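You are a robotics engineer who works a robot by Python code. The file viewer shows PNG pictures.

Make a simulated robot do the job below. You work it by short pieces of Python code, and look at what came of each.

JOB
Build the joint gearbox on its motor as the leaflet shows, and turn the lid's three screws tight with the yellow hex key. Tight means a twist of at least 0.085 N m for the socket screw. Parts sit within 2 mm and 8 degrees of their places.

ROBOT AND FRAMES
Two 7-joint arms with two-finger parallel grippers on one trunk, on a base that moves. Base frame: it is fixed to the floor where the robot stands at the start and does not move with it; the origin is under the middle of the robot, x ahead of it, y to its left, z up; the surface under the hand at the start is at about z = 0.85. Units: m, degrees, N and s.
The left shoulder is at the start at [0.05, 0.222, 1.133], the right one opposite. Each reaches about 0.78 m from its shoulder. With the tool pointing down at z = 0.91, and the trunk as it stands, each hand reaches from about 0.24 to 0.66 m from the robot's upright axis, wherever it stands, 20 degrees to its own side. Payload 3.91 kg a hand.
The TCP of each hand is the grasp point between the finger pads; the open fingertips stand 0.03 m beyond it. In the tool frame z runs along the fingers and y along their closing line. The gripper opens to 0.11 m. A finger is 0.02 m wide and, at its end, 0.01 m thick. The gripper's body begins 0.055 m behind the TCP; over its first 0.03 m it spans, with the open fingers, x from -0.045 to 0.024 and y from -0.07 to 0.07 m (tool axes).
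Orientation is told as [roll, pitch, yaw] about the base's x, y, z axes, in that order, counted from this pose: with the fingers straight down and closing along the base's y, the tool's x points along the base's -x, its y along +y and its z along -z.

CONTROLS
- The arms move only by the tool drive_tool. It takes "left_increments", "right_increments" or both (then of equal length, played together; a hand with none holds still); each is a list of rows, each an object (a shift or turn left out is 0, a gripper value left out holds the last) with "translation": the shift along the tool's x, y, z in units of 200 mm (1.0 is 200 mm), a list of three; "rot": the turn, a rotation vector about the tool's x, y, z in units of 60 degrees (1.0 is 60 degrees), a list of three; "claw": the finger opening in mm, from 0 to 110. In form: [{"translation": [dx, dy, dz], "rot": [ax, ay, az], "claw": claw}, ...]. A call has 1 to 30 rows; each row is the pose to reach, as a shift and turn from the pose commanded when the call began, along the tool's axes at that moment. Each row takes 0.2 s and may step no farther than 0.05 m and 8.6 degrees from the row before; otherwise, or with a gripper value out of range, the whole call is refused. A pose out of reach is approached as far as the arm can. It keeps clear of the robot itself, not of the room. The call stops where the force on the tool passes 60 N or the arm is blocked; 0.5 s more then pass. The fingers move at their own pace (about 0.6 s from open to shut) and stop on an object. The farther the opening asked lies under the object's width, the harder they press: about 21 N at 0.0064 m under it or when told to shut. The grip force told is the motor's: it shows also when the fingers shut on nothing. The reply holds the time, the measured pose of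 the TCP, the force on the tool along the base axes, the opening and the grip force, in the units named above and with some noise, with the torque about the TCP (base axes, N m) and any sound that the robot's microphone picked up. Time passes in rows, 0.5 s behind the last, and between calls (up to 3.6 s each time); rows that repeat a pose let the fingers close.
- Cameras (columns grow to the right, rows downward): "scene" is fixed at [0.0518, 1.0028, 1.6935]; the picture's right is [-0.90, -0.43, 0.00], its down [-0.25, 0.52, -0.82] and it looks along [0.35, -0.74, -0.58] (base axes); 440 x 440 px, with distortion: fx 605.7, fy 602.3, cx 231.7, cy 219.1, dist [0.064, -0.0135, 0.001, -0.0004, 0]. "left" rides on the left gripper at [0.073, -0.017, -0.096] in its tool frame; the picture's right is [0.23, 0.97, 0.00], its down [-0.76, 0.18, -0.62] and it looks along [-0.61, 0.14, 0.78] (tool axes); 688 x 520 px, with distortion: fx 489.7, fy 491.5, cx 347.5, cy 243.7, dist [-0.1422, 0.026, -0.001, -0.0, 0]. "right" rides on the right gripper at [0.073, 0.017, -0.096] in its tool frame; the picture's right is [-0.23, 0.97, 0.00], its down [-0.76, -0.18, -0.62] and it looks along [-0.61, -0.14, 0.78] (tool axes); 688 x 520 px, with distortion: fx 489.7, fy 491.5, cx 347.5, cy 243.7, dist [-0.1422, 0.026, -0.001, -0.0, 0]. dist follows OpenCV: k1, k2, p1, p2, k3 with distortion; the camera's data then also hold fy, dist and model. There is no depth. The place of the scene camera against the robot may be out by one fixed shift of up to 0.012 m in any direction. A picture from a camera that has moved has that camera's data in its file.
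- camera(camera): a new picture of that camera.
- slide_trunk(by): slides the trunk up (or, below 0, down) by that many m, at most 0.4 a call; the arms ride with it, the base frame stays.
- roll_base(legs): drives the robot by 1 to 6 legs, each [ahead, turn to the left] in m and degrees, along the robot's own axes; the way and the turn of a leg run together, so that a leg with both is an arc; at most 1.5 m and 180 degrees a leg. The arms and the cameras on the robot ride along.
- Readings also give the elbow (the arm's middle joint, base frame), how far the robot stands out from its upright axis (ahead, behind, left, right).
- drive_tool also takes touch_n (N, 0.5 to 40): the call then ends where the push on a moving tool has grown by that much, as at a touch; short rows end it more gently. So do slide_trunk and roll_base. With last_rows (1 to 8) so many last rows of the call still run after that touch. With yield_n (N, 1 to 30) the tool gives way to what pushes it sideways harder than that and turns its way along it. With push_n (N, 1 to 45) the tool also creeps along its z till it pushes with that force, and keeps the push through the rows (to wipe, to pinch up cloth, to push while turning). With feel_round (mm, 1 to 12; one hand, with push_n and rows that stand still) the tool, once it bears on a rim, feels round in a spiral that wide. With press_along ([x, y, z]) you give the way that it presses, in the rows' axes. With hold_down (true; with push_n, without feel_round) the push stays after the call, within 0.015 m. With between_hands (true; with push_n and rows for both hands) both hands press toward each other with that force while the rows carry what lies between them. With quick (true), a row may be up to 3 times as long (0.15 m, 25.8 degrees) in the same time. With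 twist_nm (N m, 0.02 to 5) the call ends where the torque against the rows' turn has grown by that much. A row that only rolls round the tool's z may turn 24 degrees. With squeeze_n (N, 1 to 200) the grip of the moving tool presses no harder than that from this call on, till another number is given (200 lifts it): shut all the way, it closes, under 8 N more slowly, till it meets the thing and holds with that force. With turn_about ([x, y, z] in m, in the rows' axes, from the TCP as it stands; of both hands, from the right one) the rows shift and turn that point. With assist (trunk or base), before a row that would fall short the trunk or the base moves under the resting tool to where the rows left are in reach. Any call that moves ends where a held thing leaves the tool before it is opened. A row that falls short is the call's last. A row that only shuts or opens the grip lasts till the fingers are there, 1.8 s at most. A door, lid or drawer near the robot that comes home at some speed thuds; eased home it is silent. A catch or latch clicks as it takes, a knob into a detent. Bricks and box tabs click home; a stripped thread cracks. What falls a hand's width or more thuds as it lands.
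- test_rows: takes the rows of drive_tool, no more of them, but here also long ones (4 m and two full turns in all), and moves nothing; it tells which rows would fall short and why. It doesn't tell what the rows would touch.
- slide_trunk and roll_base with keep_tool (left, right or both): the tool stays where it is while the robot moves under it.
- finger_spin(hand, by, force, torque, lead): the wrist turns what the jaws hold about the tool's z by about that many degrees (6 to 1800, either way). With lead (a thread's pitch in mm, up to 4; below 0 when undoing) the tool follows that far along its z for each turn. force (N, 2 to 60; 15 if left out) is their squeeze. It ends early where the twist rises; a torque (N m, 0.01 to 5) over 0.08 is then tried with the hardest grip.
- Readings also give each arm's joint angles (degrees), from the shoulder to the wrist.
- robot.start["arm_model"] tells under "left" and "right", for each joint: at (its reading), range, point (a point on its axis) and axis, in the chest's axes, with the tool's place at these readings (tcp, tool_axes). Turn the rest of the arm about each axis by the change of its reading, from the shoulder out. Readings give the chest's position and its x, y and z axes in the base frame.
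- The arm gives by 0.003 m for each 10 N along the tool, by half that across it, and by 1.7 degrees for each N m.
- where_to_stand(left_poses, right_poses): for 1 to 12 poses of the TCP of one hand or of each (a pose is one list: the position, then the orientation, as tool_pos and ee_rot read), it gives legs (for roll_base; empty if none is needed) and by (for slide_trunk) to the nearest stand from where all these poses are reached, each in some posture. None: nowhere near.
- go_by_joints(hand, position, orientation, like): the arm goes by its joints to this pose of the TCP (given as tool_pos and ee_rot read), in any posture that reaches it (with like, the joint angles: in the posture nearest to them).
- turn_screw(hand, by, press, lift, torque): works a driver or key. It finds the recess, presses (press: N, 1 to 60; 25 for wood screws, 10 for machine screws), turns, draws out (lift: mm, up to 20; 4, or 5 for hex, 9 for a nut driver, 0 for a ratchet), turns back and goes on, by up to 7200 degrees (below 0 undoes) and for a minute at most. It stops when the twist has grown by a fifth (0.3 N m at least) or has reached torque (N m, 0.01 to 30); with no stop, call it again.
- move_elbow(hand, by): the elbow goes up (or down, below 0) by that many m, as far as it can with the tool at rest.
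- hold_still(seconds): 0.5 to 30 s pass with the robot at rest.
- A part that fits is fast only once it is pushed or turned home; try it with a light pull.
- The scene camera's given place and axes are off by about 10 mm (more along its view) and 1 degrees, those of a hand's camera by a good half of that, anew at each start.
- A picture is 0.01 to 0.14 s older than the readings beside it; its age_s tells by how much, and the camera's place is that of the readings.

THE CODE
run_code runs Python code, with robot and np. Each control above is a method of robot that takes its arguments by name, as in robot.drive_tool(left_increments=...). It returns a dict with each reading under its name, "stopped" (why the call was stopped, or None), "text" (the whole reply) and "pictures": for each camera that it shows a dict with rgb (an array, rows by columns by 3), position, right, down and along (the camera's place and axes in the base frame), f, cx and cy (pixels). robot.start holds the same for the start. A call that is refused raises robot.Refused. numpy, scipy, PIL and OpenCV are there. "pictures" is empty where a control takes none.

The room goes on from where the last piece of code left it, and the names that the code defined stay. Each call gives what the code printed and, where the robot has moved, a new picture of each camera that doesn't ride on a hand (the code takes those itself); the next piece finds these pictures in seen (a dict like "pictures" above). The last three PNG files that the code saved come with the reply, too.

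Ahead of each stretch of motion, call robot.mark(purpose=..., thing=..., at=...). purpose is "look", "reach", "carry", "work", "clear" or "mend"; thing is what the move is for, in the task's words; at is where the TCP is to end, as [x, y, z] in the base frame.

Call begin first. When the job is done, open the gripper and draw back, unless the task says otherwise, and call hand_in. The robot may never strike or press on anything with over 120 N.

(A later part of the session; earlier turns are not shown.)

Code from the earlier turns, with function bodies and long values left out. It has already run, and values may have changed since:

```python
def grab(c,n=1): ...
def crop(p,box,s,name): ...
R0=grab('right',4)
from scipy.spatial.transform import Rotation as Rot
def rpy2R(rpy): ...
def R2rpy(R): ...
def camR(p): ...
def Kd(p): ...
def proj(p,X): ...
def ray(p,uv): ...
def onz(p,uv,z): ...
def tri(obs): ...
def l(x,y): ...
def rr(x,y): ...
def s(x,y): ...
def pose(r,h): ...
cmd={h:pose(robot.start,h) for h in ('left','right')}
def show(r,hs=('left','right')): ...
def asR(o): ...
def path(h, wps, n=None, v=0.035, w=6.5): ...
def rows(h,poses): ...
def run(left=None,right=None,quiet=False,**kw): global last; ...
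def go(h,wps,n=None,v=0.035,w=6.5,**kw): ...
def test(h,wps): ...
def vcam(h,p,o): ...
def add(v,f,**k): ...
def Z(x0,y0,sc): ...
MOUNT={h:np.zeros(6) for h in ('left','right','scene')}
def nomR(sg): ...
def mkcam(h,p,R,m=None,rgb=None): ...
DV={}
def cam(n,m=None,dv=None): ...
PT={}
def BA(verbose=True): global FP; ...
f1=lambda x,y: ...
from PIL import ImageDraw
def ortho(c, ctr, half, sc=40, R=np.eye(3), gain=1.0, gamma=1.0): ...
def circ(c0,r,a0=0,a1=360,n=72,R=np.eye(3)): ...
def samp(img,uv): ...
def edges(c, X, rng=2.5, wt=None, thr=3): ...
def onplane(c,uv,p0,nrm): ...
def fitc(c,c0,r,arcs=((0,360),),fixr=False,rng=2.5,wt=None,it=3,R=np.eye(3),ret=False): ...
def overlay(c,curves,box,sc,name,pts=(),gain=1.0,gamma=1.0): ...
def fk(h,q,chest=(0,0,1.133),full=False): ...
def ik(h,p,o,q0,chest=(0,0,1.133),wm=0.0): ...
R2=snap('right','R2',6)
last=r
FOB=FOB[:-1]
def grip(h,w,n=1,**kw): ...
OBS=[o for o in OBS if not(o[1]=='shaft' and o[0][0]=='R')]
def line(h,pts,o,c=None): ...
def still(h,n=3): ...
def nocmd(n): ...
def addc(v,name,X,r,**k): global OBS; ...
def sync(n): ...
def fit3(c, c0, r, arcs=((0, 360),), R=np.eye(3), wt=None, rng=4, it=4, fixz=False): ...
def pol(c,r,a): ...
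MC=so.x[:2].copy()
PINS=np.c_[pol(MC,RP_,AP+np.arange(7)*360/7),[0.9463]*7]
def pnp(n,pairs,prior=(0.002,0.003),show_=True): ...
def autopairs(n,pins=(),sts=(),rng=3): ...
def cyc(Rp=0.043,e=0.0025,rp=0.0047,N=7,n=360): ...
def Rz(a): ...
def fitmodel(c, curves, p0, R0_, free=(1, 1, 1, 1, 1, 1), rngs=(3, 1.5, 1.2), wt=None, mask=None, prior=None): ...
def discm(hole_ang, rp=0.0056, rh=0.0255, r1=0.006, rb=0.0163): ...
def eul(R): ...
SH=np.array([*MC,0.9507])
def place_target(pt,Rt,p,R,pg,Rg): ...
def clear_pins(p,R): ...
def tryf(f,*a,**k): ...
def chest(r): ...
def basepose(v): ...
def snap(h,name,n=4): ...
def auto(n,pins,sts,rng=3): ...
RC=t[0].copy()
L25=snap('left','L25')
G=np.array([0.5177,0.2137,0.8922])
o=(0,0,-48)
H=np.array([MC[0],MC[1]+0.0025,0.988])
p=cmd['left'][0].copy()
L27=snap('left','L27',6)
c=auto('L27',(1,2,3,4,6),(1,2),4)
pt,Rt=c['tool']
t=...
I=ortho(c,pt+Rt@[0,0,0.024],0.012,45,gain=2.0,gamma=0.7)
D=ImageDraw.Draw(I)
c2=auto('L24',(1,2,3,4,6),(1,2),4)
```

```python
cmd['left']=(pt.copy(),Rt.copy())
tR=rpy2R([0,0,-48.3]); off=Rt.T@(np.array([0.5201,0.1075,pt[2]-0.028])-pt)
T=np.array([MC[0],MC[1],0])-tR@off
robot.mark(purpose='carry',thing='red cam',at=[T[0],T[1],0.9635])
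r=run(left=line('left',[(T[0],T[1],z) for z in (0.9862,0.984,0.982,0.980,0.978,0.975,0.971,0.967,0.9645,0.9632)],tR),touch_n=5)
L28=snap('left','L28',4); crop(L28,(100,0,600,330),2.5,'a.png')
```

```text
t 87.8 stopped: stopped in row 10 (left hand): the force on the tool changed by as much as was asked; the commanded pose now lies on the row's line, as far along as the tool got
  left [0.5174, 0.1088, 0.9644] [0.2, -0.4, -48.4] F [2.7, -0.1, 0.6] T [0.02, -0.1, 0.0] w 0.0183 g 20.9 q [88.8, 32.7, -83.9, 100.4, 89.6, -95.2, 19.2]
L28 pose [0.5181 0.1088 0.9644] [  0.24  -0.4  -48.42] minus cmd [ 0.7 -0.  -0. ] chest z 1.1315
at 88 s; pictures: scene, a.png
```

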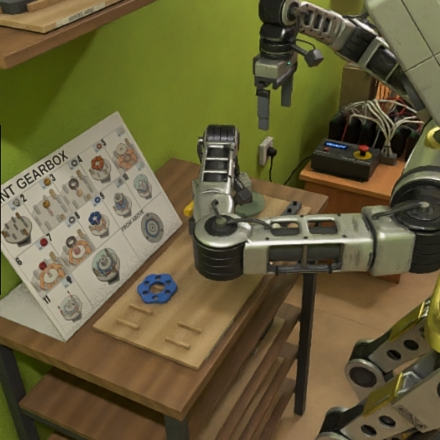

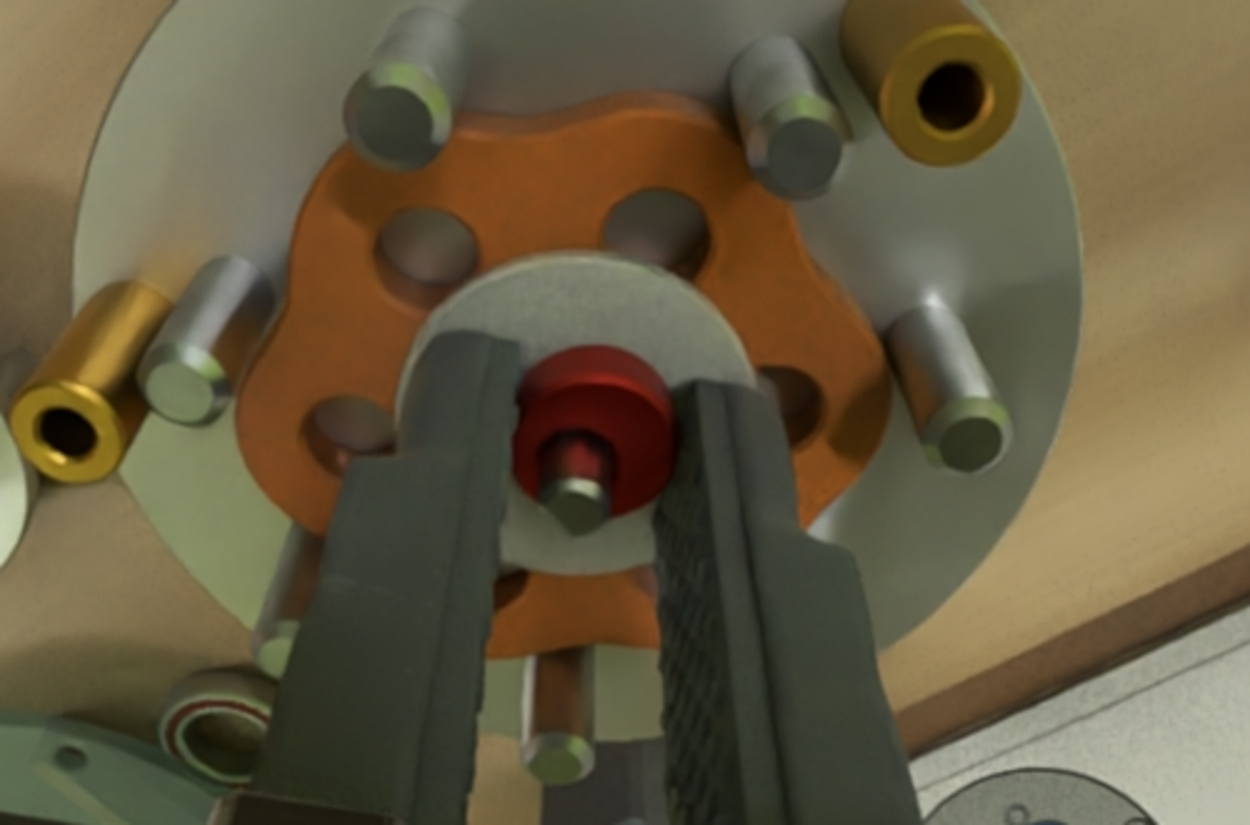

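```python
cR0,cR2=cam('R0'),cam('R2')
crop(R0,(455,180,585,290),9,'a.png'); crop(R2,(455,110,585,220),9,'b.png')
for v in ('R0','R2'):
    c=cam(v); print(v,'lid',fitc(c,PT['lidc'],0.0625,[(110,430)],rng=3),fitc(c,PT['lidc'],0.016,rng=3),'brg',fitc(c,PT['brg2'],0.0141,[(-10,200)],wt=(1,-1,0)))
print([PT[n] for n in ('lidc','lh0','lh1','lh2','brg2','hubH','keyH')])
ortho(cR2,[0.575,-0.06,0.8775],0.10,6).save('c.png')
```

```text
R0 lid (array([ 0.5766, -0.0949,  0.8768]), np.float64(0.06403454890024461), 0.48, 79) (array([ 0.5772, -0.0952,  0.8768]), np.float64(0.015295550474694351), 0.428, 89) brg (array([ 0.5667, -0.0279,  0.8672]), np.float64(0.012826687110627094), 0.406, 46)
R2 lid (array([ 0.5767, -0.0949,  0.8768]), np.float64(0.06376690403600722), 0.442, 78) (array([ 0.577 , -0.095 ,  0.8768]), np.float64(0.015179181455603399), 0.357, 90) brg (array([ 0.5682, -0.0284,  0.8672]), np.float64(0.014311227258673979), 0.18, 52)
[array([ 0.5762, -0.0949,  0.8768]), array([ 0.5451, -0.05  ,  0.8746]), array([ 0.5542, -0.1455,  0.8762]), array([ 0.6318, -0.0899,  0.8767]), array([ 0.568 , -0.0283,  0.8672]), array([ 0.4702, -0.0165,  0.9039]), array([0.6225, 0.0394, 0.9004])]
at 88 s; pictures: a.png, b.png, c.png
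```

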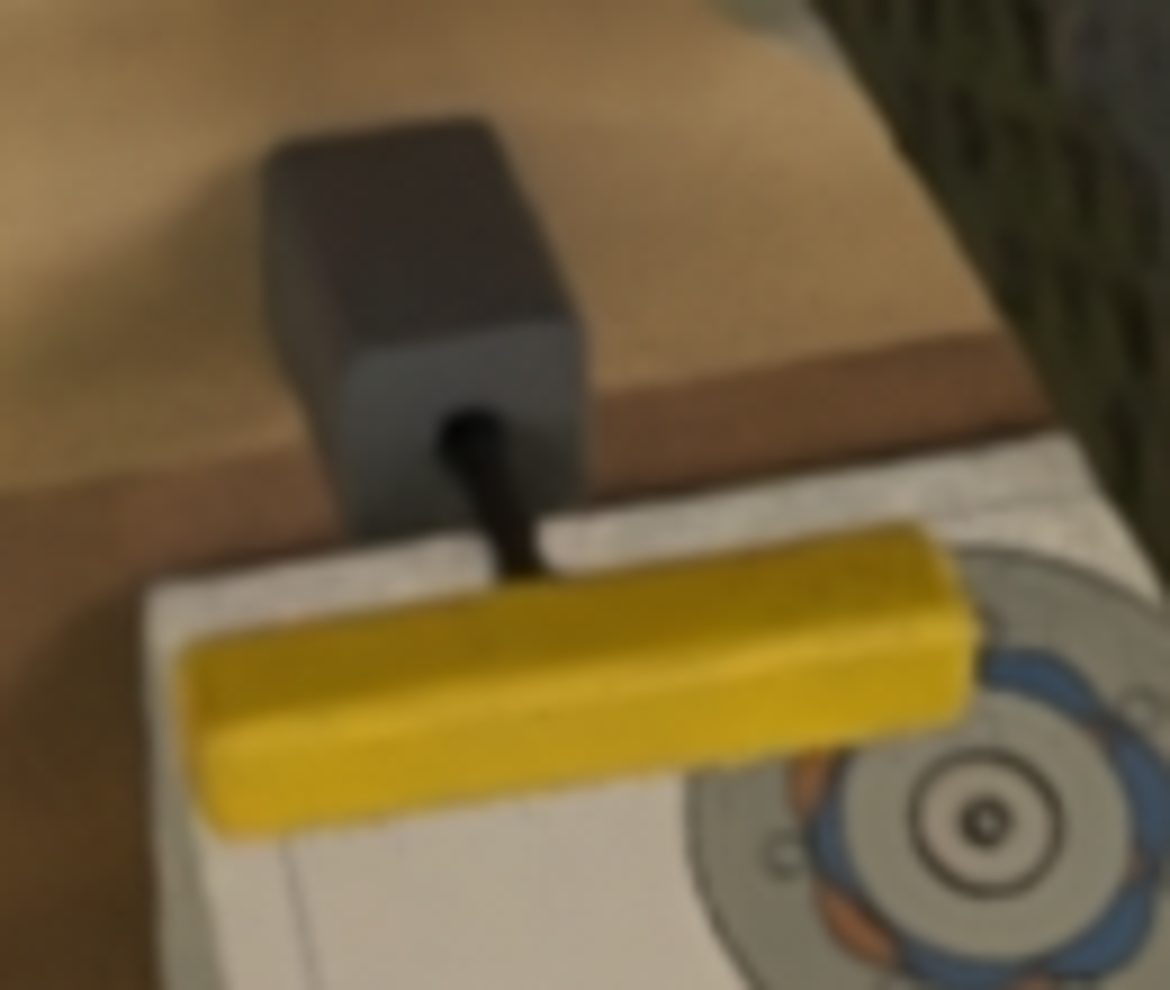

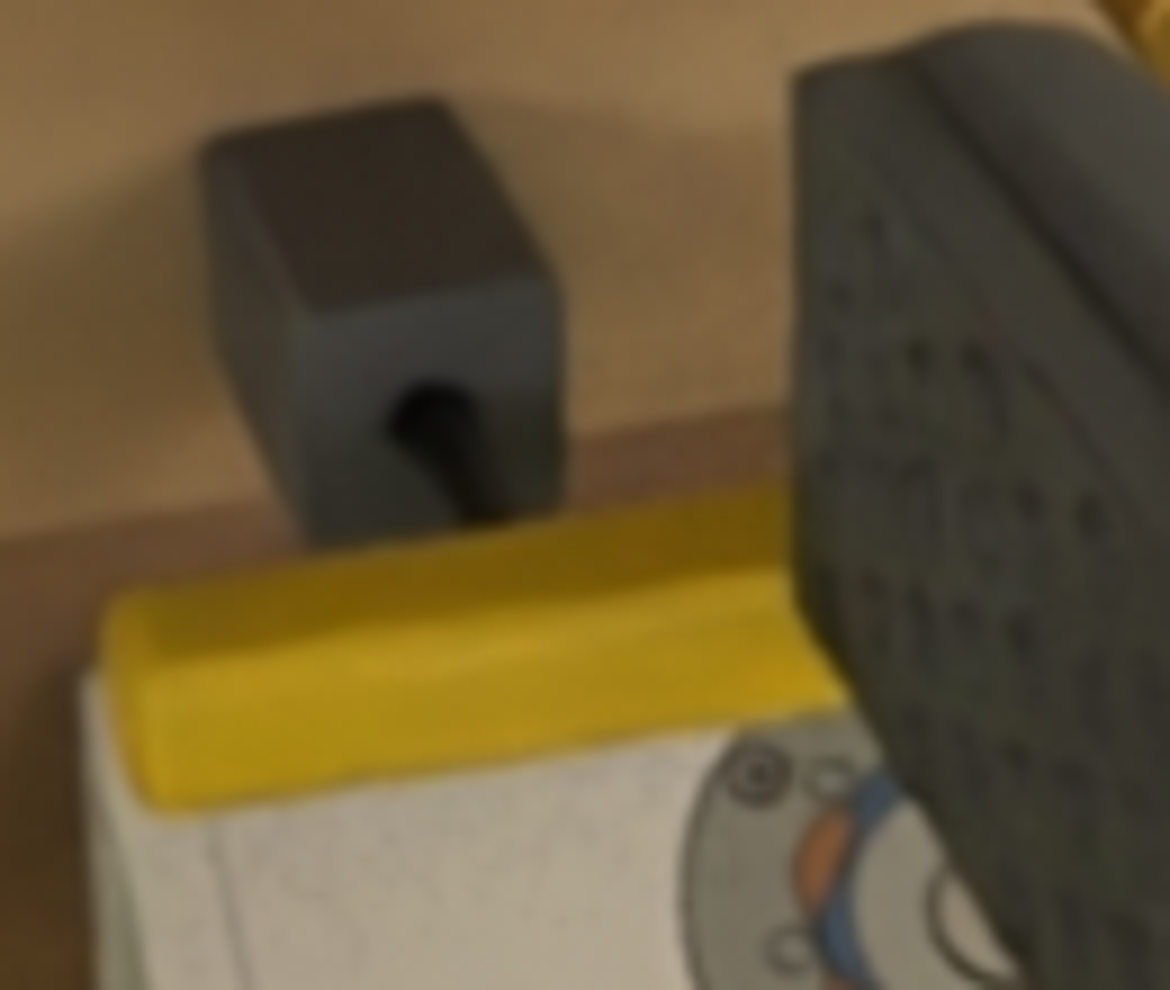

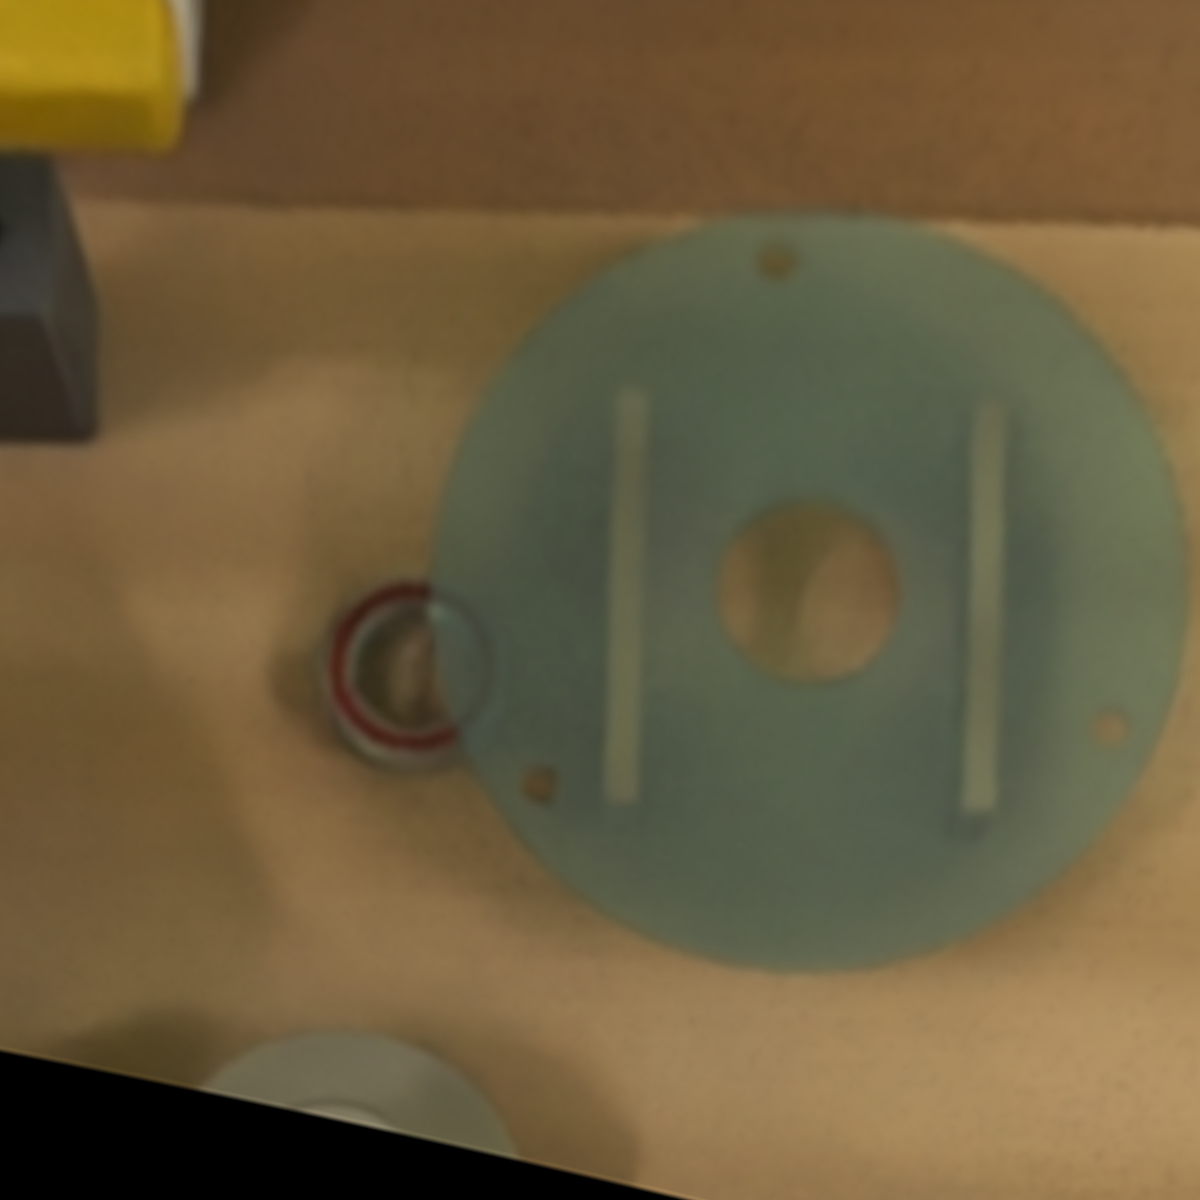

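```python
za=Z(455,180,9); zb=Z(455,110,9)
print('end top centre',tri([(cR0,za(213,788)),(cR2,zb(150,748))]))
print('L1',tri([(cR0,za(587,730)),(cam('L1'),f1(1484,1120)),(cam('S0'),s(583,606))]))
for zz in (0.945,0.95,0.955): print(zz,onz(cR0,za(213,788),zz),onz(cR0,za(968,672),zz))
LC=np.array([0.5766,-0.0949]); B2=np.array([0.5681,-0.0284])
def rectdist(c,ax,lo,hi,P_):
    # signed distance from points to a rectangle; ax = (ex,ey)
    q=(np.atleast_2d(P_)-c)@np.array(ax).T; d=np.maximum(np.array(lo)-q,q-np.array(hi))
    return (np.linalg.norm(np.maximum(d,0),axis=1)+np.minimum(d.max(1),0)).min()
KEY=np.array([[x,y] for x in (0.6155,0.6225,0.6295) for y in np.linspace(0.004,0.075,12)])
for psi in (-120,-110,-100,-90,-82,-70,60,70,80,90,98,110):
    Rr=rpy2R([0,0,psi]); ex,ey=Rr[:2,0],Rr[:2,1]; out=[]
    for d in (4,6,7.5):
        sgn=np.sign(ex@(B2-LC)); c0=B2+sgn*ex*d/1e3
        f=min(rectdist(c0,(ex,ey),(-.01,a),(.01,b),LC)-0.063 for a,b in ((0.0185,0.029),(-0.029,-0.0185)))
        k=[rectdist(c0+t*(B2-LC)/np.linalg.norm(B2-LC),(ex,ey),(-.045,-.07),(.024,.07),KEY) for t in (0,0.014)]
        out.append((d,round(f*1e3,1),np.round(np.array(k)*1e3).tolist()))
    print(psi,out)
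```

```text
end top centre (array([0.6211, 0.0032, 0.9469]), [array([ 0.3, -0. ]), array([-0.3,  0. ])])
L1 (array([0.6237, 0.04  , 0.9455]), [array([0.5, 0. ]), array([-1.3, -1.2]), array([-0.4, -0.1])])
0.945 [0.6228 0.0032 0.945 ] [0.6256 0.077  0.945 ]
0.95 [0.6181 0.0025 0.95  ] [0.6208 0.0751 0.95  ]
0.955 [0.6134 0.0018 0.955 ] [0.6161 0.0732 0.955 ]
-120 [(4, np.float64(-14.3), [24.0, 13.0]), (6, np.float64(-12.3), [22.0, 11.0]), (7.5, np.float64(-10.9), [20.0, 9.0])]
-110 [(4, np.float64(-9.4), [19.0, 6.0]), (6, np.float64(-7.4), [17.0, 4.0]), (7.5, np.float64(-5.9), [15.0, 3.0])]
-100 [(4, np.float64(-5.0), [12.0, -1.0]), (6, np.float64(-3.0), [10.0, -3.0]), (7.5, np.float64(-1.5), [9.0, -5.0])]
-90 [(4, np.float64(-1.7), [4.0, -9.0]), (6, np.float64(0.3), [2.0, -11.0]), (7.5, np.float64(1.8), [1.0, -13.0])]
-82 [(4, np.float64(0.5), [-4.0, -17.0]), (6, np.float64(2.5), [-5.0, -19.0]), (7.5, np.float64(3.9), [-7.0, -19.0])]
-70 [(4, np.float64(-3.5), [-14.0, -17.0]), (6, np.float64(-1.5), [-14.0, -17.0]), (7.5, np.float64(0.0), [-14.0, -17.0])]
60 [(4, np.float64(-14.3), [3.0, -8.0]), (6, np.float64(-12.3), [1.0, -10.0]), (7.5, np.float64(-10.9), [-1.0, -12.0])]
70 [(4, np.float64(-9.4), [-2.0, -15.0]), (6, np.float64(-7.4), [-4.0, -17.0]), (7.5, np.float64(-5.9), [-6.0, -18.0])]
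80 [(4, np.float64(-5.0), [-9.0, -22.0]), (6, np.float64(-3.0), [-11.0, -24.0]), (7.5, np.float64(-1.5), [-12.0, -25.0])]
90 [(4, np.float64(-1.7), [-17.0, -21.0]), (6, np.float64(0.3), [-19.0, -21.0]), (7.5, np.float64(1.8), [-20.0, -21.0])]
98 [(4, np.float64(0.5), [-19.0, -19.0]), (6, np.float64(2.5), [-19.0, -19.0]), (7.5, np.float64(3.9), [-19.0, -19.0])]
110 [(4, np.float64(-3.5), [-14.0, -17.0]), (6, np.float64(-1.5), [-14.0, -17.0]), (7.5, np.float64(0.0), [-14.0, -17.0])]
at 88 s; pictures: none, as the robot has not moved
```

```python
Bh=np.array([PT['b%d'%i] for i in range(6)]); BC=Bh.mean(0); nb=np.linalg.svd(Bh-BC)[2][2]; nb*=np.sign(nb[2]); print(BC,nb)
ax=np.cross([0,0,1],nb); Rb=Rot.from_rotvec(ax/np.linalg.norm(ax)*np.arccos(nb[2])).as_matrix()@Rz(-5.4)
for v in ('L2','L3'):
    p,R,e,n=fitmodel(cam(v),discm(0,0.0057),BC,Rb); print(v,p,eul(R),R[:,2],e,n)
BP,BR=p,R
# tool: closing axis along the disc's valley axis (its x), z against its normal
def tool_on(R,psi): return R@rpy2R([0,0,psi])
RgB=tool_on(BR,-90); GB=BP-RgB@[0,0,0.026]; print(GB,R2rpy(RgB))
cmd['right']=pose(last,'right'); print(cmd['right'][0],R2rpy(cmd['right'][1]))
pl=cmd['left'][0]
WL=[(pl+[0,0,0.035],(0,0,-50),28),((0.56,0.19,1.0),(0,0,-70),55),(GB-RgB@[0,0,0.075],RgB,86),(GB-RgB@[0,0,0.04],RgB,86)]
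G2=np.array([0.5675,-0.0225,0.894])
WR=[((0.54,-0.04,1.04),(0,0,-50),70),(G2+[0,0,0.08],(0,0,-82),40),(G2+[0,0,0.04],(0,0,-84),38)]
test('left',WL); test('right',WR)
```

```text
[0.5974 0.2505 0.8733] [0.002  0.1669 0.986 ]
L2 [0.5974 0.2505 0.8739] [-8.89 -0.48 -5.83] [0.0074 0.1545 0.988 ] 0.2 569
L3 [0.5974 0.2504 0.8737] [-8.58 -1.07 -5.67] [-0.0036  0.1503  0.9886] 0.28 522
[0.5973 0.2543 0.8994] [  1.0796  -8.5812 -95.836 ]
[ 0.4767 -0.0588  1.1691] [ 0.1  0.1 -0. ]
every row is in reach
every row is in reach
at 88 s; pictures: scene
```

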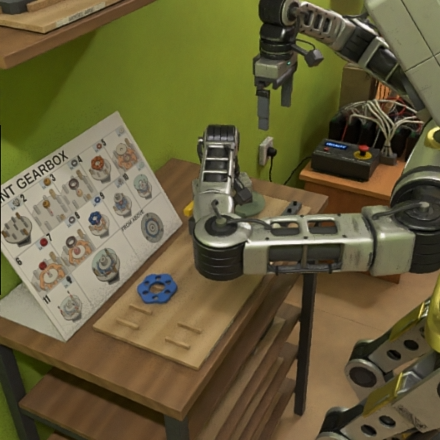

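```python
DV['L28']=DV['L27'].copy(); c=auto('L28',(1,2,3,4,6),(1,2),4); cmd['left']=c['tool']
robot.mark(purpose='clear',thing='red cam',at=(cmd['left'][0]+[0,0,0.035]).tolist())
r=grip('left',28)
def both(WL,WR,v=0.035,w=6.5,**kw):
    n=max(len(path('left',WL,None,v,w)),len(path('right',WR,None,v,w)))
    return run(left=path('left',WL,n,v,w),right=path('right',WR,n,v,w),**kw)
robot.mark(purpose='reach',thing='second bearing',at=(G2+[0,0,0.04]).tolist())
r=both(WL,WR)
R3=snap('right','R3',6); crop(R3,(60,0,620,340),2.7,'a.png')
L29=snap('left','L29',4); crop(L29,(100,0,600,330),2.5,'b.png')
```

```text
L28 pnp [0.5191 0.109  0.9644] [  0.21  -0.38 -48.35] res [-0.  -0.  -0.4 -0.  -0.  -0.   0.4 -0.3  0.3 -0.   0.2  0.1 -0.5  0.2] rd-true [-1.7 -0.2 -0. ]
t 88.3 stopped: None
  left [0.5168, 0.1097, 0.9656] [-0.3, -0.2, -48.4] F [0.7, 0.2, -0.3] T [-0.02, 0.0, -0.02] w 0.0286 g 0.1 q [88.7, 32.9, -83.8, 100.4, 90.0, -95.2, 19.0]
t 92.2 stopped: None
  left [0.5948, 0.2593, 0.9409] [0.7, -8.4, -95.5] F [-0.4, -0.6, -0.3] T [0.01, 0.0, -0.01] w 0.086 g 0.2 q [84.5, 47.3, -81.3, 80.9, 92.7, -89.4, -62.2]
  right [0.5691, -0.0221, 0.9342] [-0.1, -0.1, -83.9] F [-0.2, 0.3, 0.0] T [0.03, -0.01, -0.03] w 0.0383 g 0.0 q [99.7, 12.0, -105.3, 76.8, -77.5, 79.6, -33.8]
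R3 pose [ 0.569  -0.0215  0.9341] [ -0.14  -0.11 -83.79] minus cmd [1.5 1.  0.1] chest z 1.1301
L29 pose [0.5953 0.2595 0.9408] [  0.71  -8.42 -95.55] minus cmd [-1.9 -0.8  1.8] chest z 1.1301
at 92 s; pictures: scene, a.png, b.png
```

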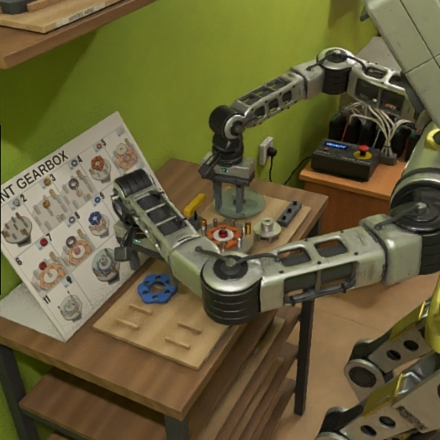

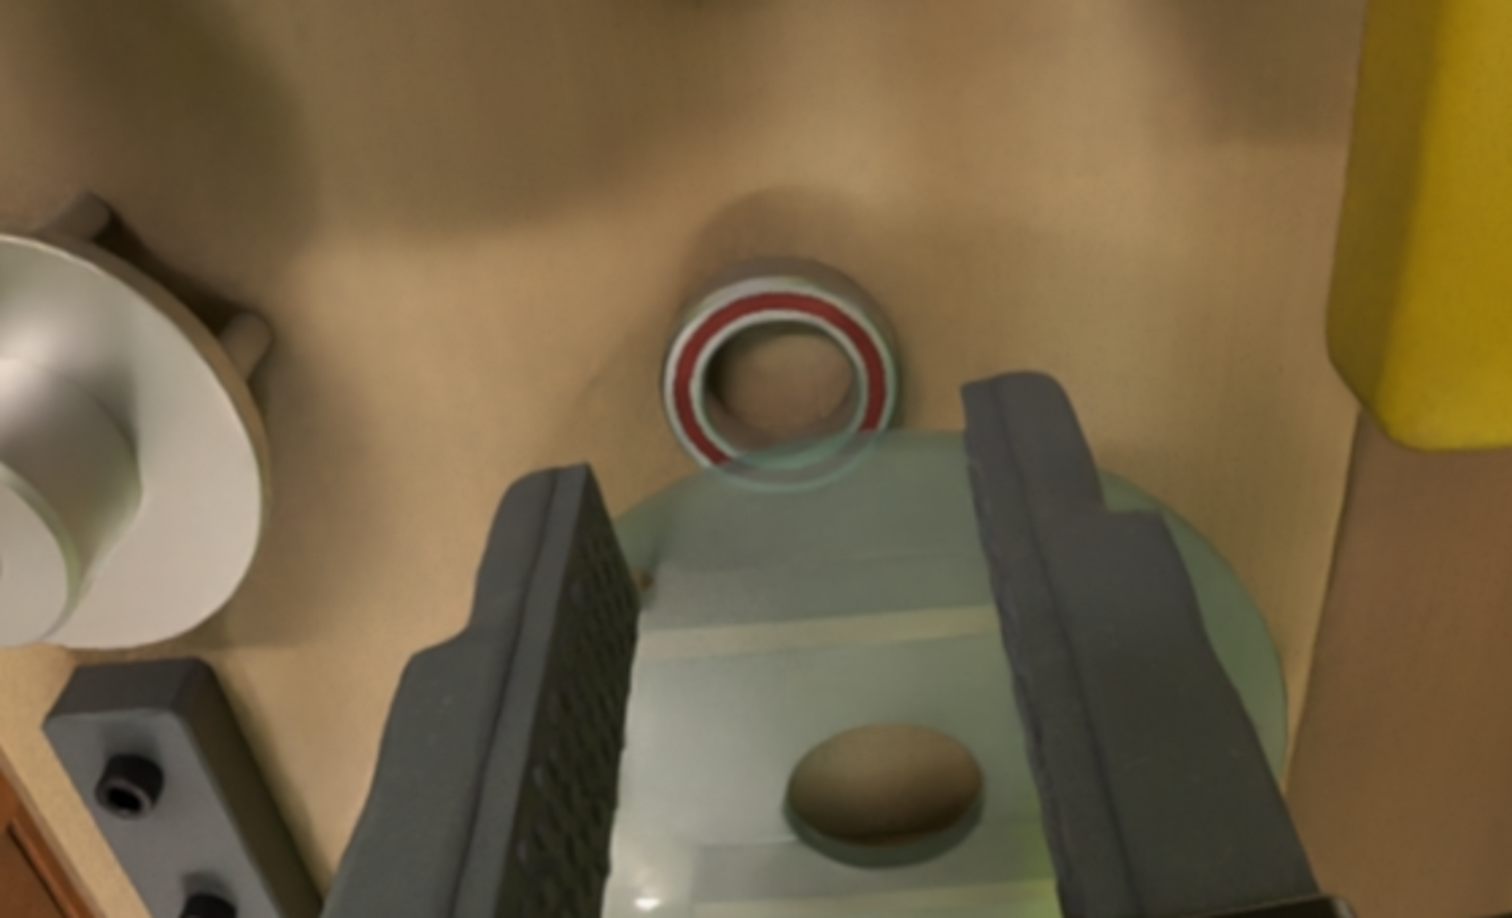

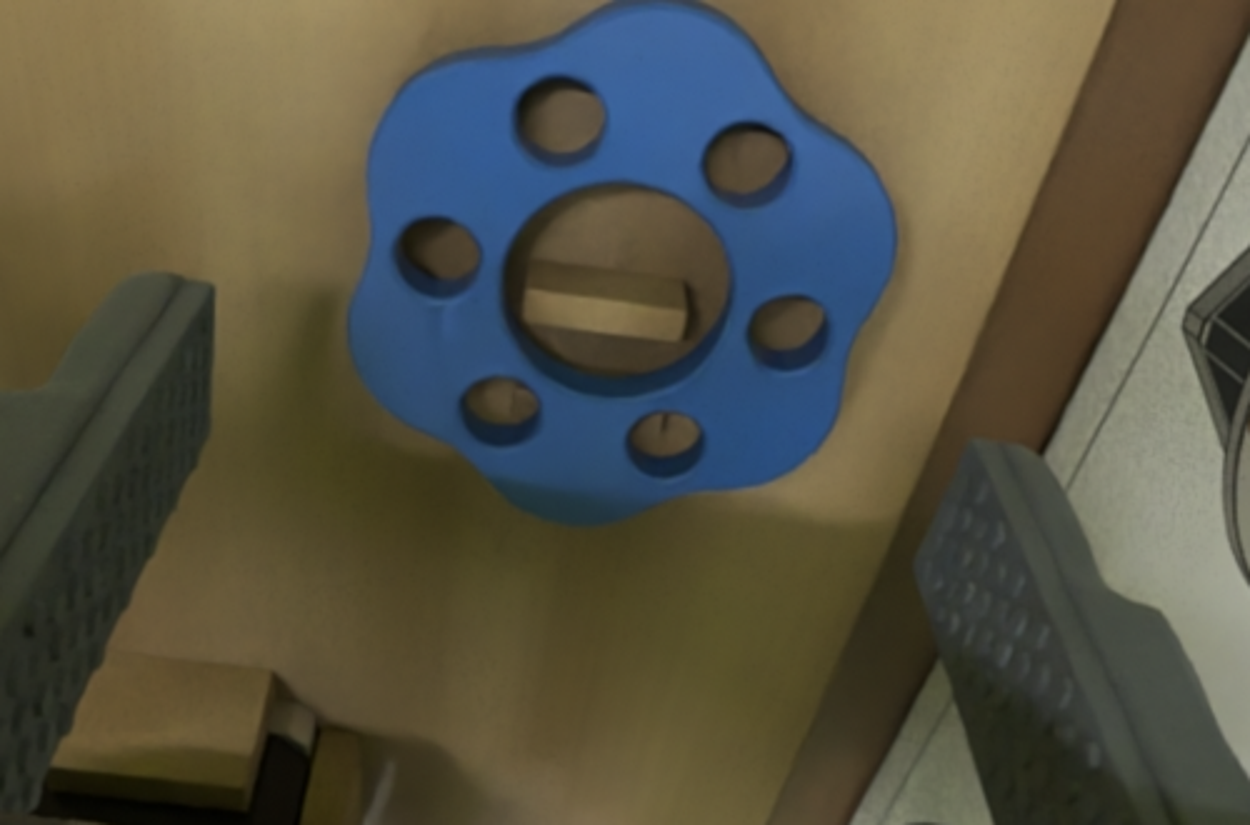

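```python
z=Z(60,0,2.7)
FOB+=[('right',.0383,1,1,z(963,385)),('right',.0383,1,-1,z(588,463))]
add('R3',z,brg2=(780,385),lidc=(885,797),keyE=(1475,440))
OBS=[o for o in OBS if o[1]!='keyE']
BA(False)
for it in range(2):
    print(addc('R3','brg2',PT['brg2'],0.0141,arcs=[(-20,210)],rng=2,wt=(1,-1,0),fixr=True),addc('R2','brg2',PT['brg2'],0.0141,arcs=[(-10,200)],rng=1.5,wt=(1,-1,0),fixr=True))
    BA(False)
print(MOUNT['right'][:3]*1e3,np.degrees(MOUNT['right'][3:]),DV['R3']*1e3,PT['brg2'],PT['lidc'])
c=cam('R3'); pt,Rt=c['tool']; print(pt,R2rpy(Rt))
print('ring',fitc(c,[*PT['brg2'][:2],0.8687],0.0141,[(-20,210)],wt=(1,-1,0)),fitc(c,PT['brg2'],0.0141,[(-20,210)],wt=(1,-1,0)))
for zz in (0.873,0.8775): print(zz,fitc(c,[*LC,zz],0.063,[(80,120)],rng=4,fixr=True),fitc(c,[*LC,zz],0.0152,[(10,170)],rng=3))
ortho(c,[0.568,-0.03,0.8687],0.04,14).save('a.png')
crop(R3,(60,60,180,250),6,'b.png')
```

```text
(array([ 0.5672, -0.0282,  0.8667]), 0.0141, 0.125, 57) (array([ 0.568 , -0.0276,  0.8667]), 0.0141, 0.248, 52)
(array([ 0.5672, -0.0276,  0.8676]), 0.0141, 0.088, 57) (array([ 0.5677, -0.0278,  0.8676]), 0.0141, 0.23, 52)
[ 1.7577 -0.9512  2.5696] [ 0.0214 -0.0657  0.0089] [ 0.1627 -0.3659 -0.0123 -0.0558 -0.1594 -0.3155] [ 0.5673 -0.0277  0.8677] [ 0.5758 -0.0945  0.8779]
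[ 0.5692 -0.0219  0.934 ] [ -0.129   -0.1171 -83.8099]
ring (array([ 0.5673, -0.0271,  0.8687]), np.float64(0.014057455728562188), 0.082, 57) (array([ 0.5672, -0.0276,  0.8677]), np.float64(0.014149459972476724), 0.084, 57)
0.873 (array([ 0.5759, -0.0948,  0.873 ]), 0.063, 0.221, 9) (array([ 0.5762, -0.0922,  0.873 ]), np.float64(0.013339053885436056), 0.347, 8)
0.8775 (array([ 0.5739, -0.0951,  0.8775]), 0.063, 0.249, 5) (array([ 0.576 , -0.0952,  0.8775]), np.float64(0.015965453145189098), 0.114, 40)
at 92 s; pictures: a.png, b.png
```

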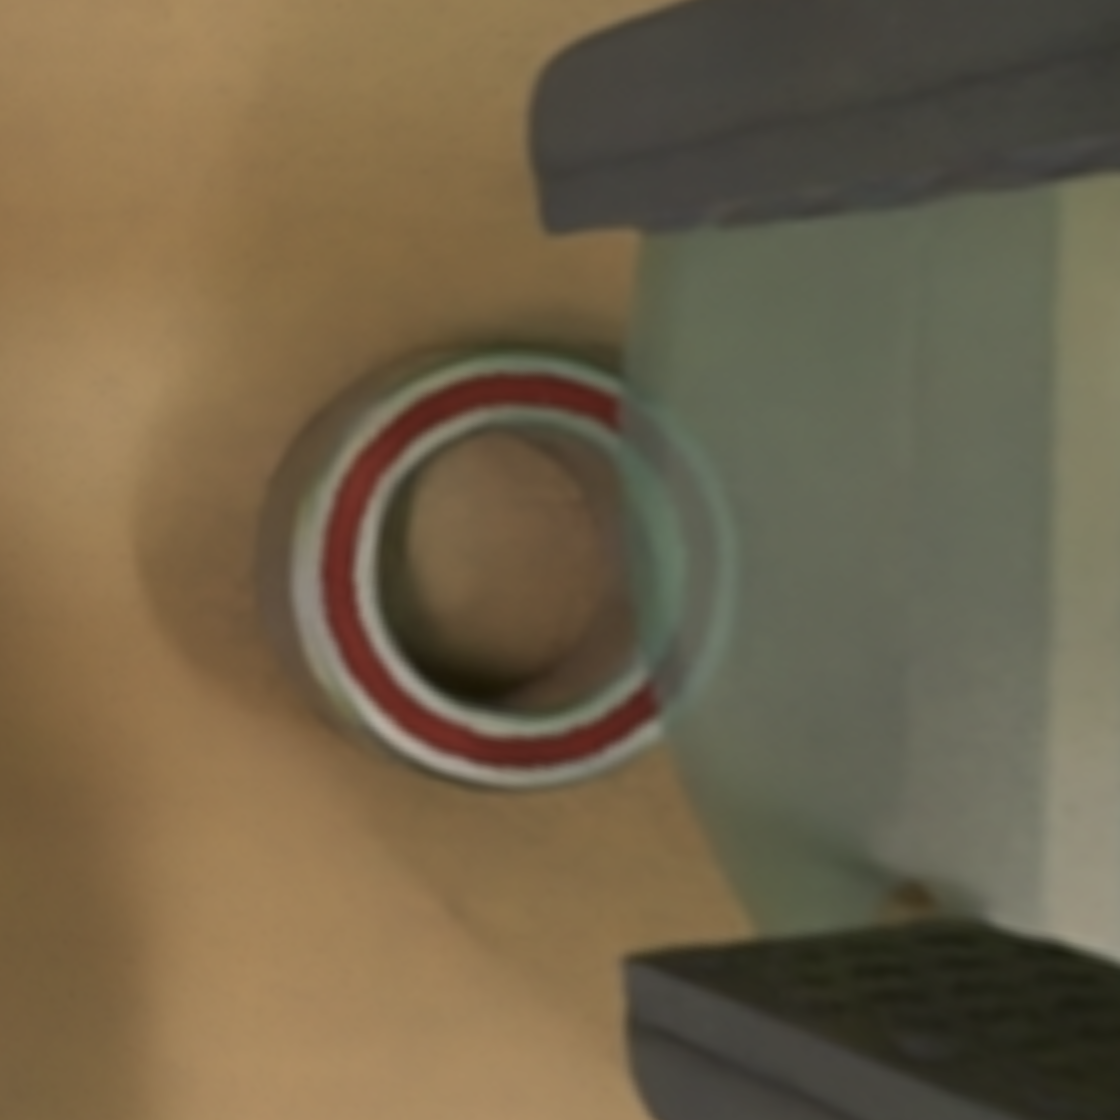

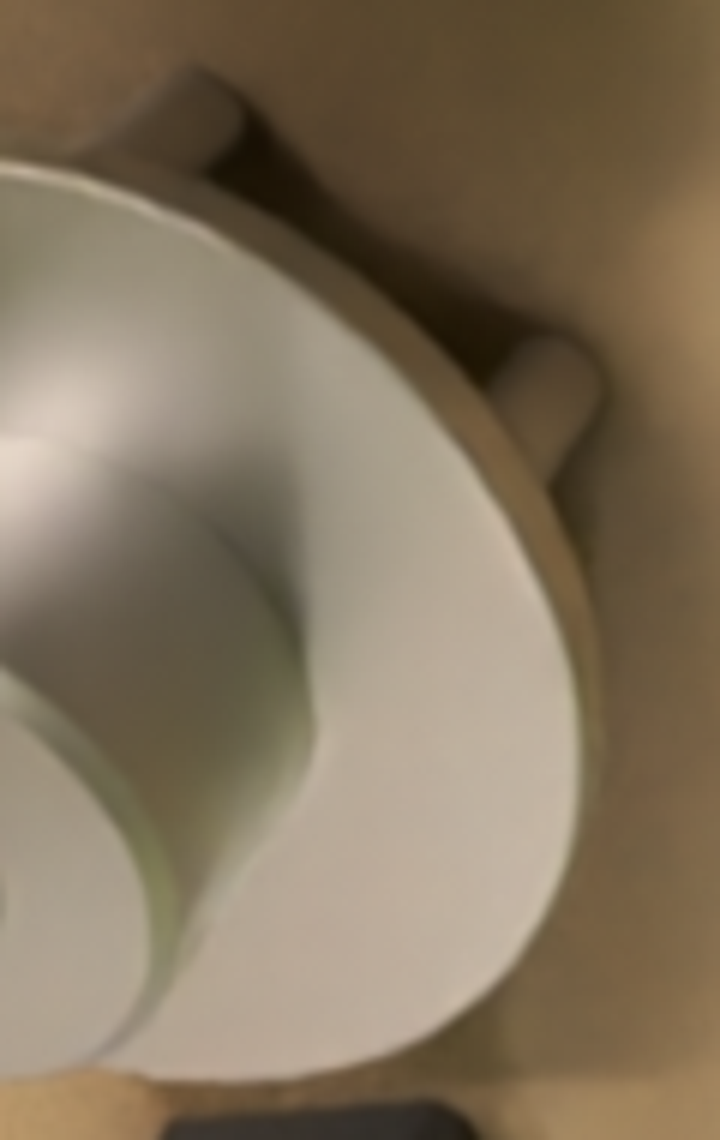

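```python
cmd['right']=(pt.copy(),Rt.copy())
G2=np.array([0.5667,-0.0222,0.8942]); o2=(0,0,-83)
robot.mark(purpose='reach',thing='second bearing',at=G2.tolist())
r=run(right=line('right',[(G2[0],G2[1],z) for z in (0.925,0.914,0.906,0.900,0.896,0.8942)],o2,38),touch_n=3)
R4=snap('right','R4',4); crop(R4,(150,30,560,300),3.3,'a.png')
c=cam('R4'); pt,Rt=c['tool']; 
t=fit3(c,[0.5673,-0.0272,0.8685],0.01406,[(-10,200)],wt=(1,-1,0),rng=5); print(t,Rt.T@(t[0]-pt))
```

```text
t 94.2 stopped: None
  right [0.5659, -0.0239, 0.8959] [0.0, 0.0, -83.2] F [0.4, -0.7, 1.1] T [0.05, -0.07, 0.02] w 0.0383 g 0.1 q [95.9, 12.0, -107.3, 77.2, -80.6, 75.8, -33.4]
R4 pose [ 0.5666 -0.0237  0.8949] [  0.03  -0.03 -83.19] minus cmd [-0.1 -1.5  0.7] chest z 1.1301
(array([ 0.5675, -0.0275,  0.8697]), array([[ 1.    ,  0.0001,  0.0085],
       [ 0.0001,  0.9999, -0.0129],
       [-0.0085,  0.0129,  0.9999]]), 0.07074943089300699) [-0.0039  0.0004  0.0251]
at 94 s; pictures: scene, a.png
```

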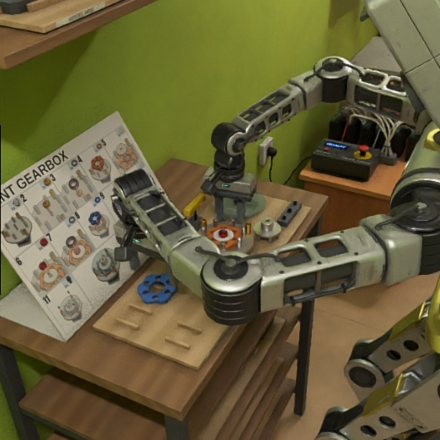

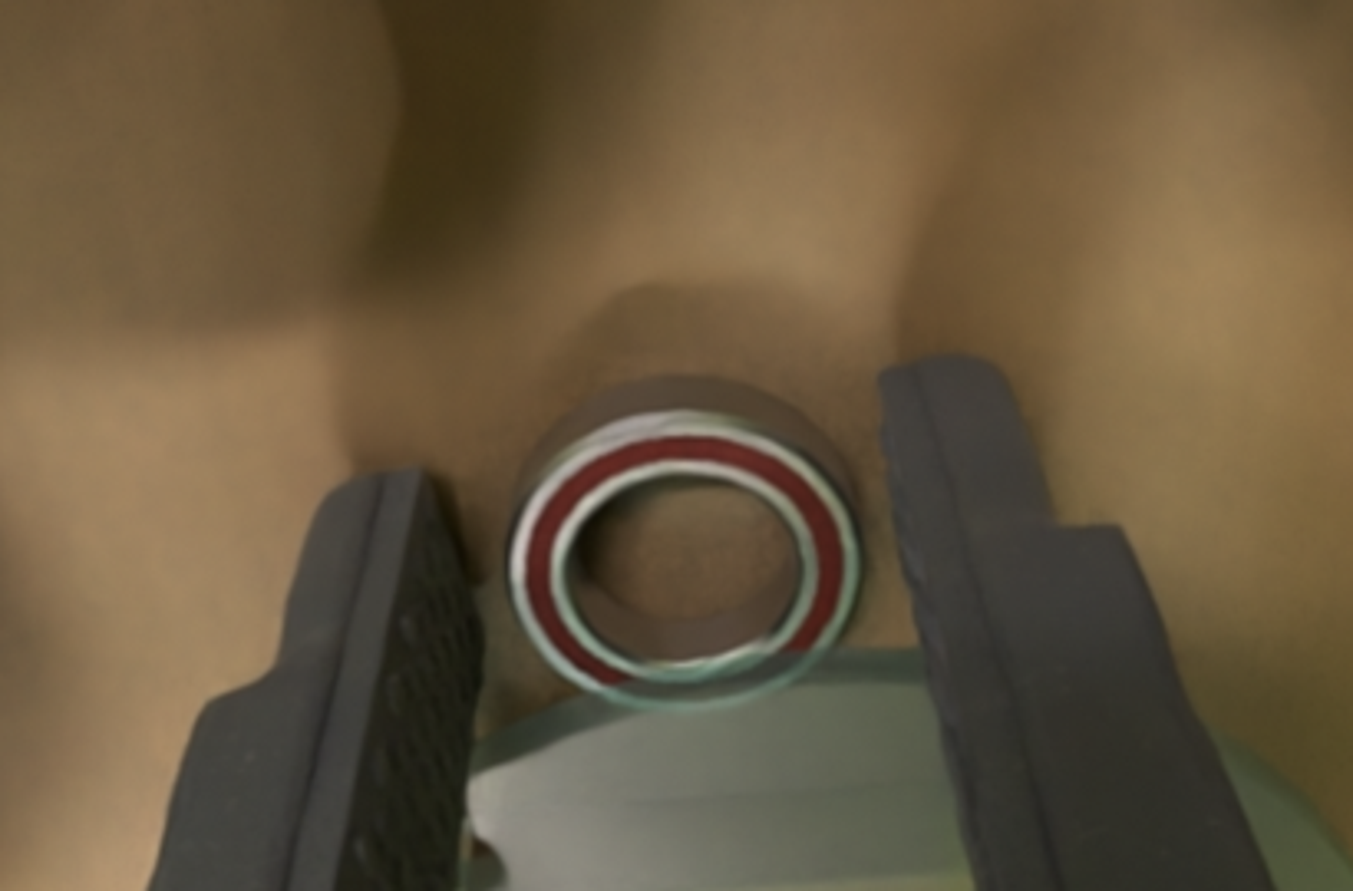

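```python
cmd['right']=(pt.copy(),Rt.copy())
r=grip('right',0)
BO=np.array([-0.0039,0,0.0251]); o=(0,0,-60); CAM2=MC+[0,0.0025]
H=np.array([*CAM2,0.9645])-rpy2R(o)@BO
robot.mark(purpose='carry',thing='second bearing',at=H.tolist())
p=pt.copy()
first=[(p+np.array(d)/1e3,Rt,None) for d in ((0,0.5,1.5),(-1,5,2),(-2.5,12,2.2),(-4,17,3))]
sv=cmd['right']; cmd['right']=first[-1][:2]
rest=path('right',[(p+[-0.008,0.022,0.06],(0,0,-80)),((0.535,0.06,1.008),(0,0,-68)),(H+[0,0,0.014],o),(H,o)],v=0.028); cmd['right']=sv
r=run(right=first+rest)
R5=snap('right','R5',6); crop(R5,(100,0,600,330),3,'a.png')
```

```text
t 94.8 stopped: None
  right [0.5657, -0.0235, 0.8957] [0.2, 0.0, -83.3] F [0.5, -2.4, 2.4] T [0.06, -0.07, -0.01] w 0.0309 g 20.9 q [95.9, 12.0, -107.3, 77.5, -80.8, 75.6, -33.1]
t 98.1 stopped: None
  right [0.5144, 0.113, 0.9885] [0.0, -0.2, -59.9] F [-0.1, -0.2, 0.3] T [0.0, -0.01, 0.01] w 0.0309 g 20.5 q [102.8, -8.7, -97.5, 65.8, -74.7, 86.9, -46.7]
R5 pose [0.5144 0.113  0.9893] [  0.02  -0.1  -59.93] minus cmd [-2.4 -0.2 -0.3] chest z 1.1301
at 98 s; pictures: scene, a.png
```

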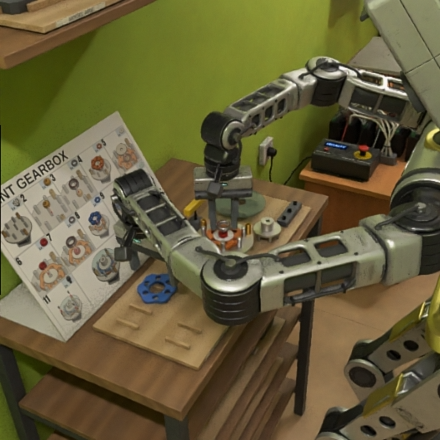

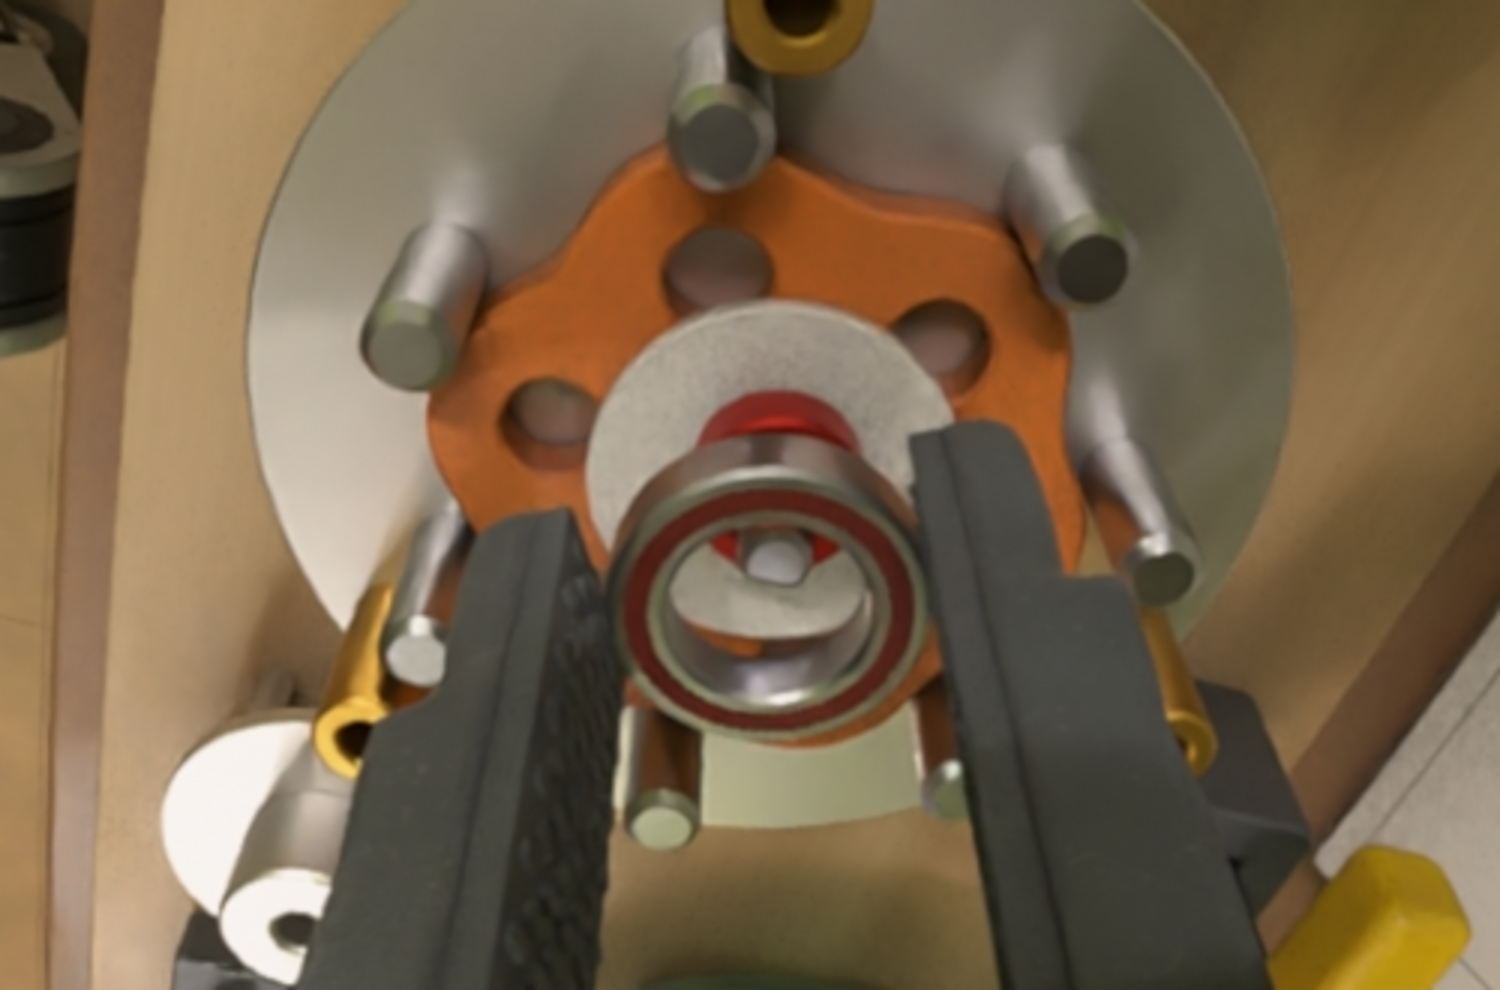

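```python
z=Z(100,0,3)
add('R5',z,p2=(720,140),pinN=(409,349),p4=(414,660),p5=(663,826),pinF=(1091,265),p0=(1162,577))
BA(False); print(MOUNT['right'][:3]*1e3,np.degrees(MOUNT['right'][3:]),DV['R5']*1e3, MOUNT['left'][:3]*1e3)
c=auto('R5',(0,1,2,3,4,5),(),3); pt,Rt=c['tool']
t=fit3(c,pt+Rt@BO,0.01406,wt=(1,-1,0),rng=4); print(t[0],t[1][:,2],t[2],Rt.T@(t[0]-pt))
print('red cam',fitc(c,[*CAM2,0.9335],0.0097,[(70,170)],rng=4,fixr=True,wt=(0,1,0)),'spacer',fitc(c,[*MC,0.9325],0.0215,[(40,200)],rng=3))
BO=Rt.T@(t[0]-pt)
cmd['right']=(pt.copy(),Rt.copy())
tR=rpy2R([0,0,-60]); tp=np.array([*CAM2,0.9395+0.002+0.0075])-tR@BO; print(tp)
robot.mark(purpose='carry',thing='second bearing',at=tp.tolist())
r=go('right',[(tp+[0,0,0.008],tR),(tp,tR)],n=5)
R6=snap('right','R6',6); DV['R6']=DV['R5'].copy()
c=auto('R6',(0,1,2,3,5),(),4); pt,Rt=c['tool']
t=fit3(c,pt+Rt@BO,0.01406,wt=(1,-1,0),rng=3); print(t[0],t[1][:,2],t[2],(t[0][:2]-CAM2)*1e3)
overlay(c,[circ(t[0],0.01406),circ([*CAM2,0.9395],0.009),circ(SH,0.003)]+[circ(q,0.0036) for q in PINS],(190,0,520,300),4,'a.png')
```

```text
[ 1.6242 -1.0392  2.7359] [ 0.0081 -0.0568 -0.0289] [ 0.4015 -0.4283 -0.4067 -0.1314  0.0995  0.7428] [-1.4439  3.6399  1.9295]
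R5 pnp [0.5152 0.1125 0.9874] [  0.1   -0.26 -59.89] res [ 0.2  0.1 -0.3  0.1 -0.3 -0.1  0.3 -0.6  0.2  0.1 -0.   0.2] rd-true [-0.8  0.5  1.1]
[0.5173 0.1091 0.9627] [0.005 0.006 1.   ] 0.07826406718426884 [-0.0039  0.0001  0.0247]
red cam (array([0.5186, 0.1096, 0.9335]), 0.0097, 0.051, 25) spacer (array([0.5189, 0.1077, 0.9325]), np.float64(0.02135756475138959), 0.196, 40)
[0.5168 0.1131 0.9737]
t 99.2 stopped: None
  right [0.5169, 0.1142, 0.9743] [0.2, 0.3, -60.1] F [0.2, 1.1, -0.8] T [0.01, -0.02, -0.03] w 0.0309 g 21.3 q [101.6, -8.8, -99.3, 65.7, -74.7, 84.5, -47.1]
R6 pose [0.5168 0.1137 0.9746] [  0.14   0.36 -60.04] minus cmd [0.1 0.6 0.9] chest z 1.1305
R6 pnp [0.5177 0.1131 0.973 ] [  0.24   0.22 -59.91] res [-0.   0.2 -0.  -0.1 -0.6  0.   0.3 -0.3  0.3  0.2] rd-true [-0.8  1.1  1.3]
[0.5197 0.1101 0.9486] [ 0.0077 -0.0109  0.9999] 0.08959902020831728 [0.8743 0.3228]
at 99 s; pictures: scene, a.png
```

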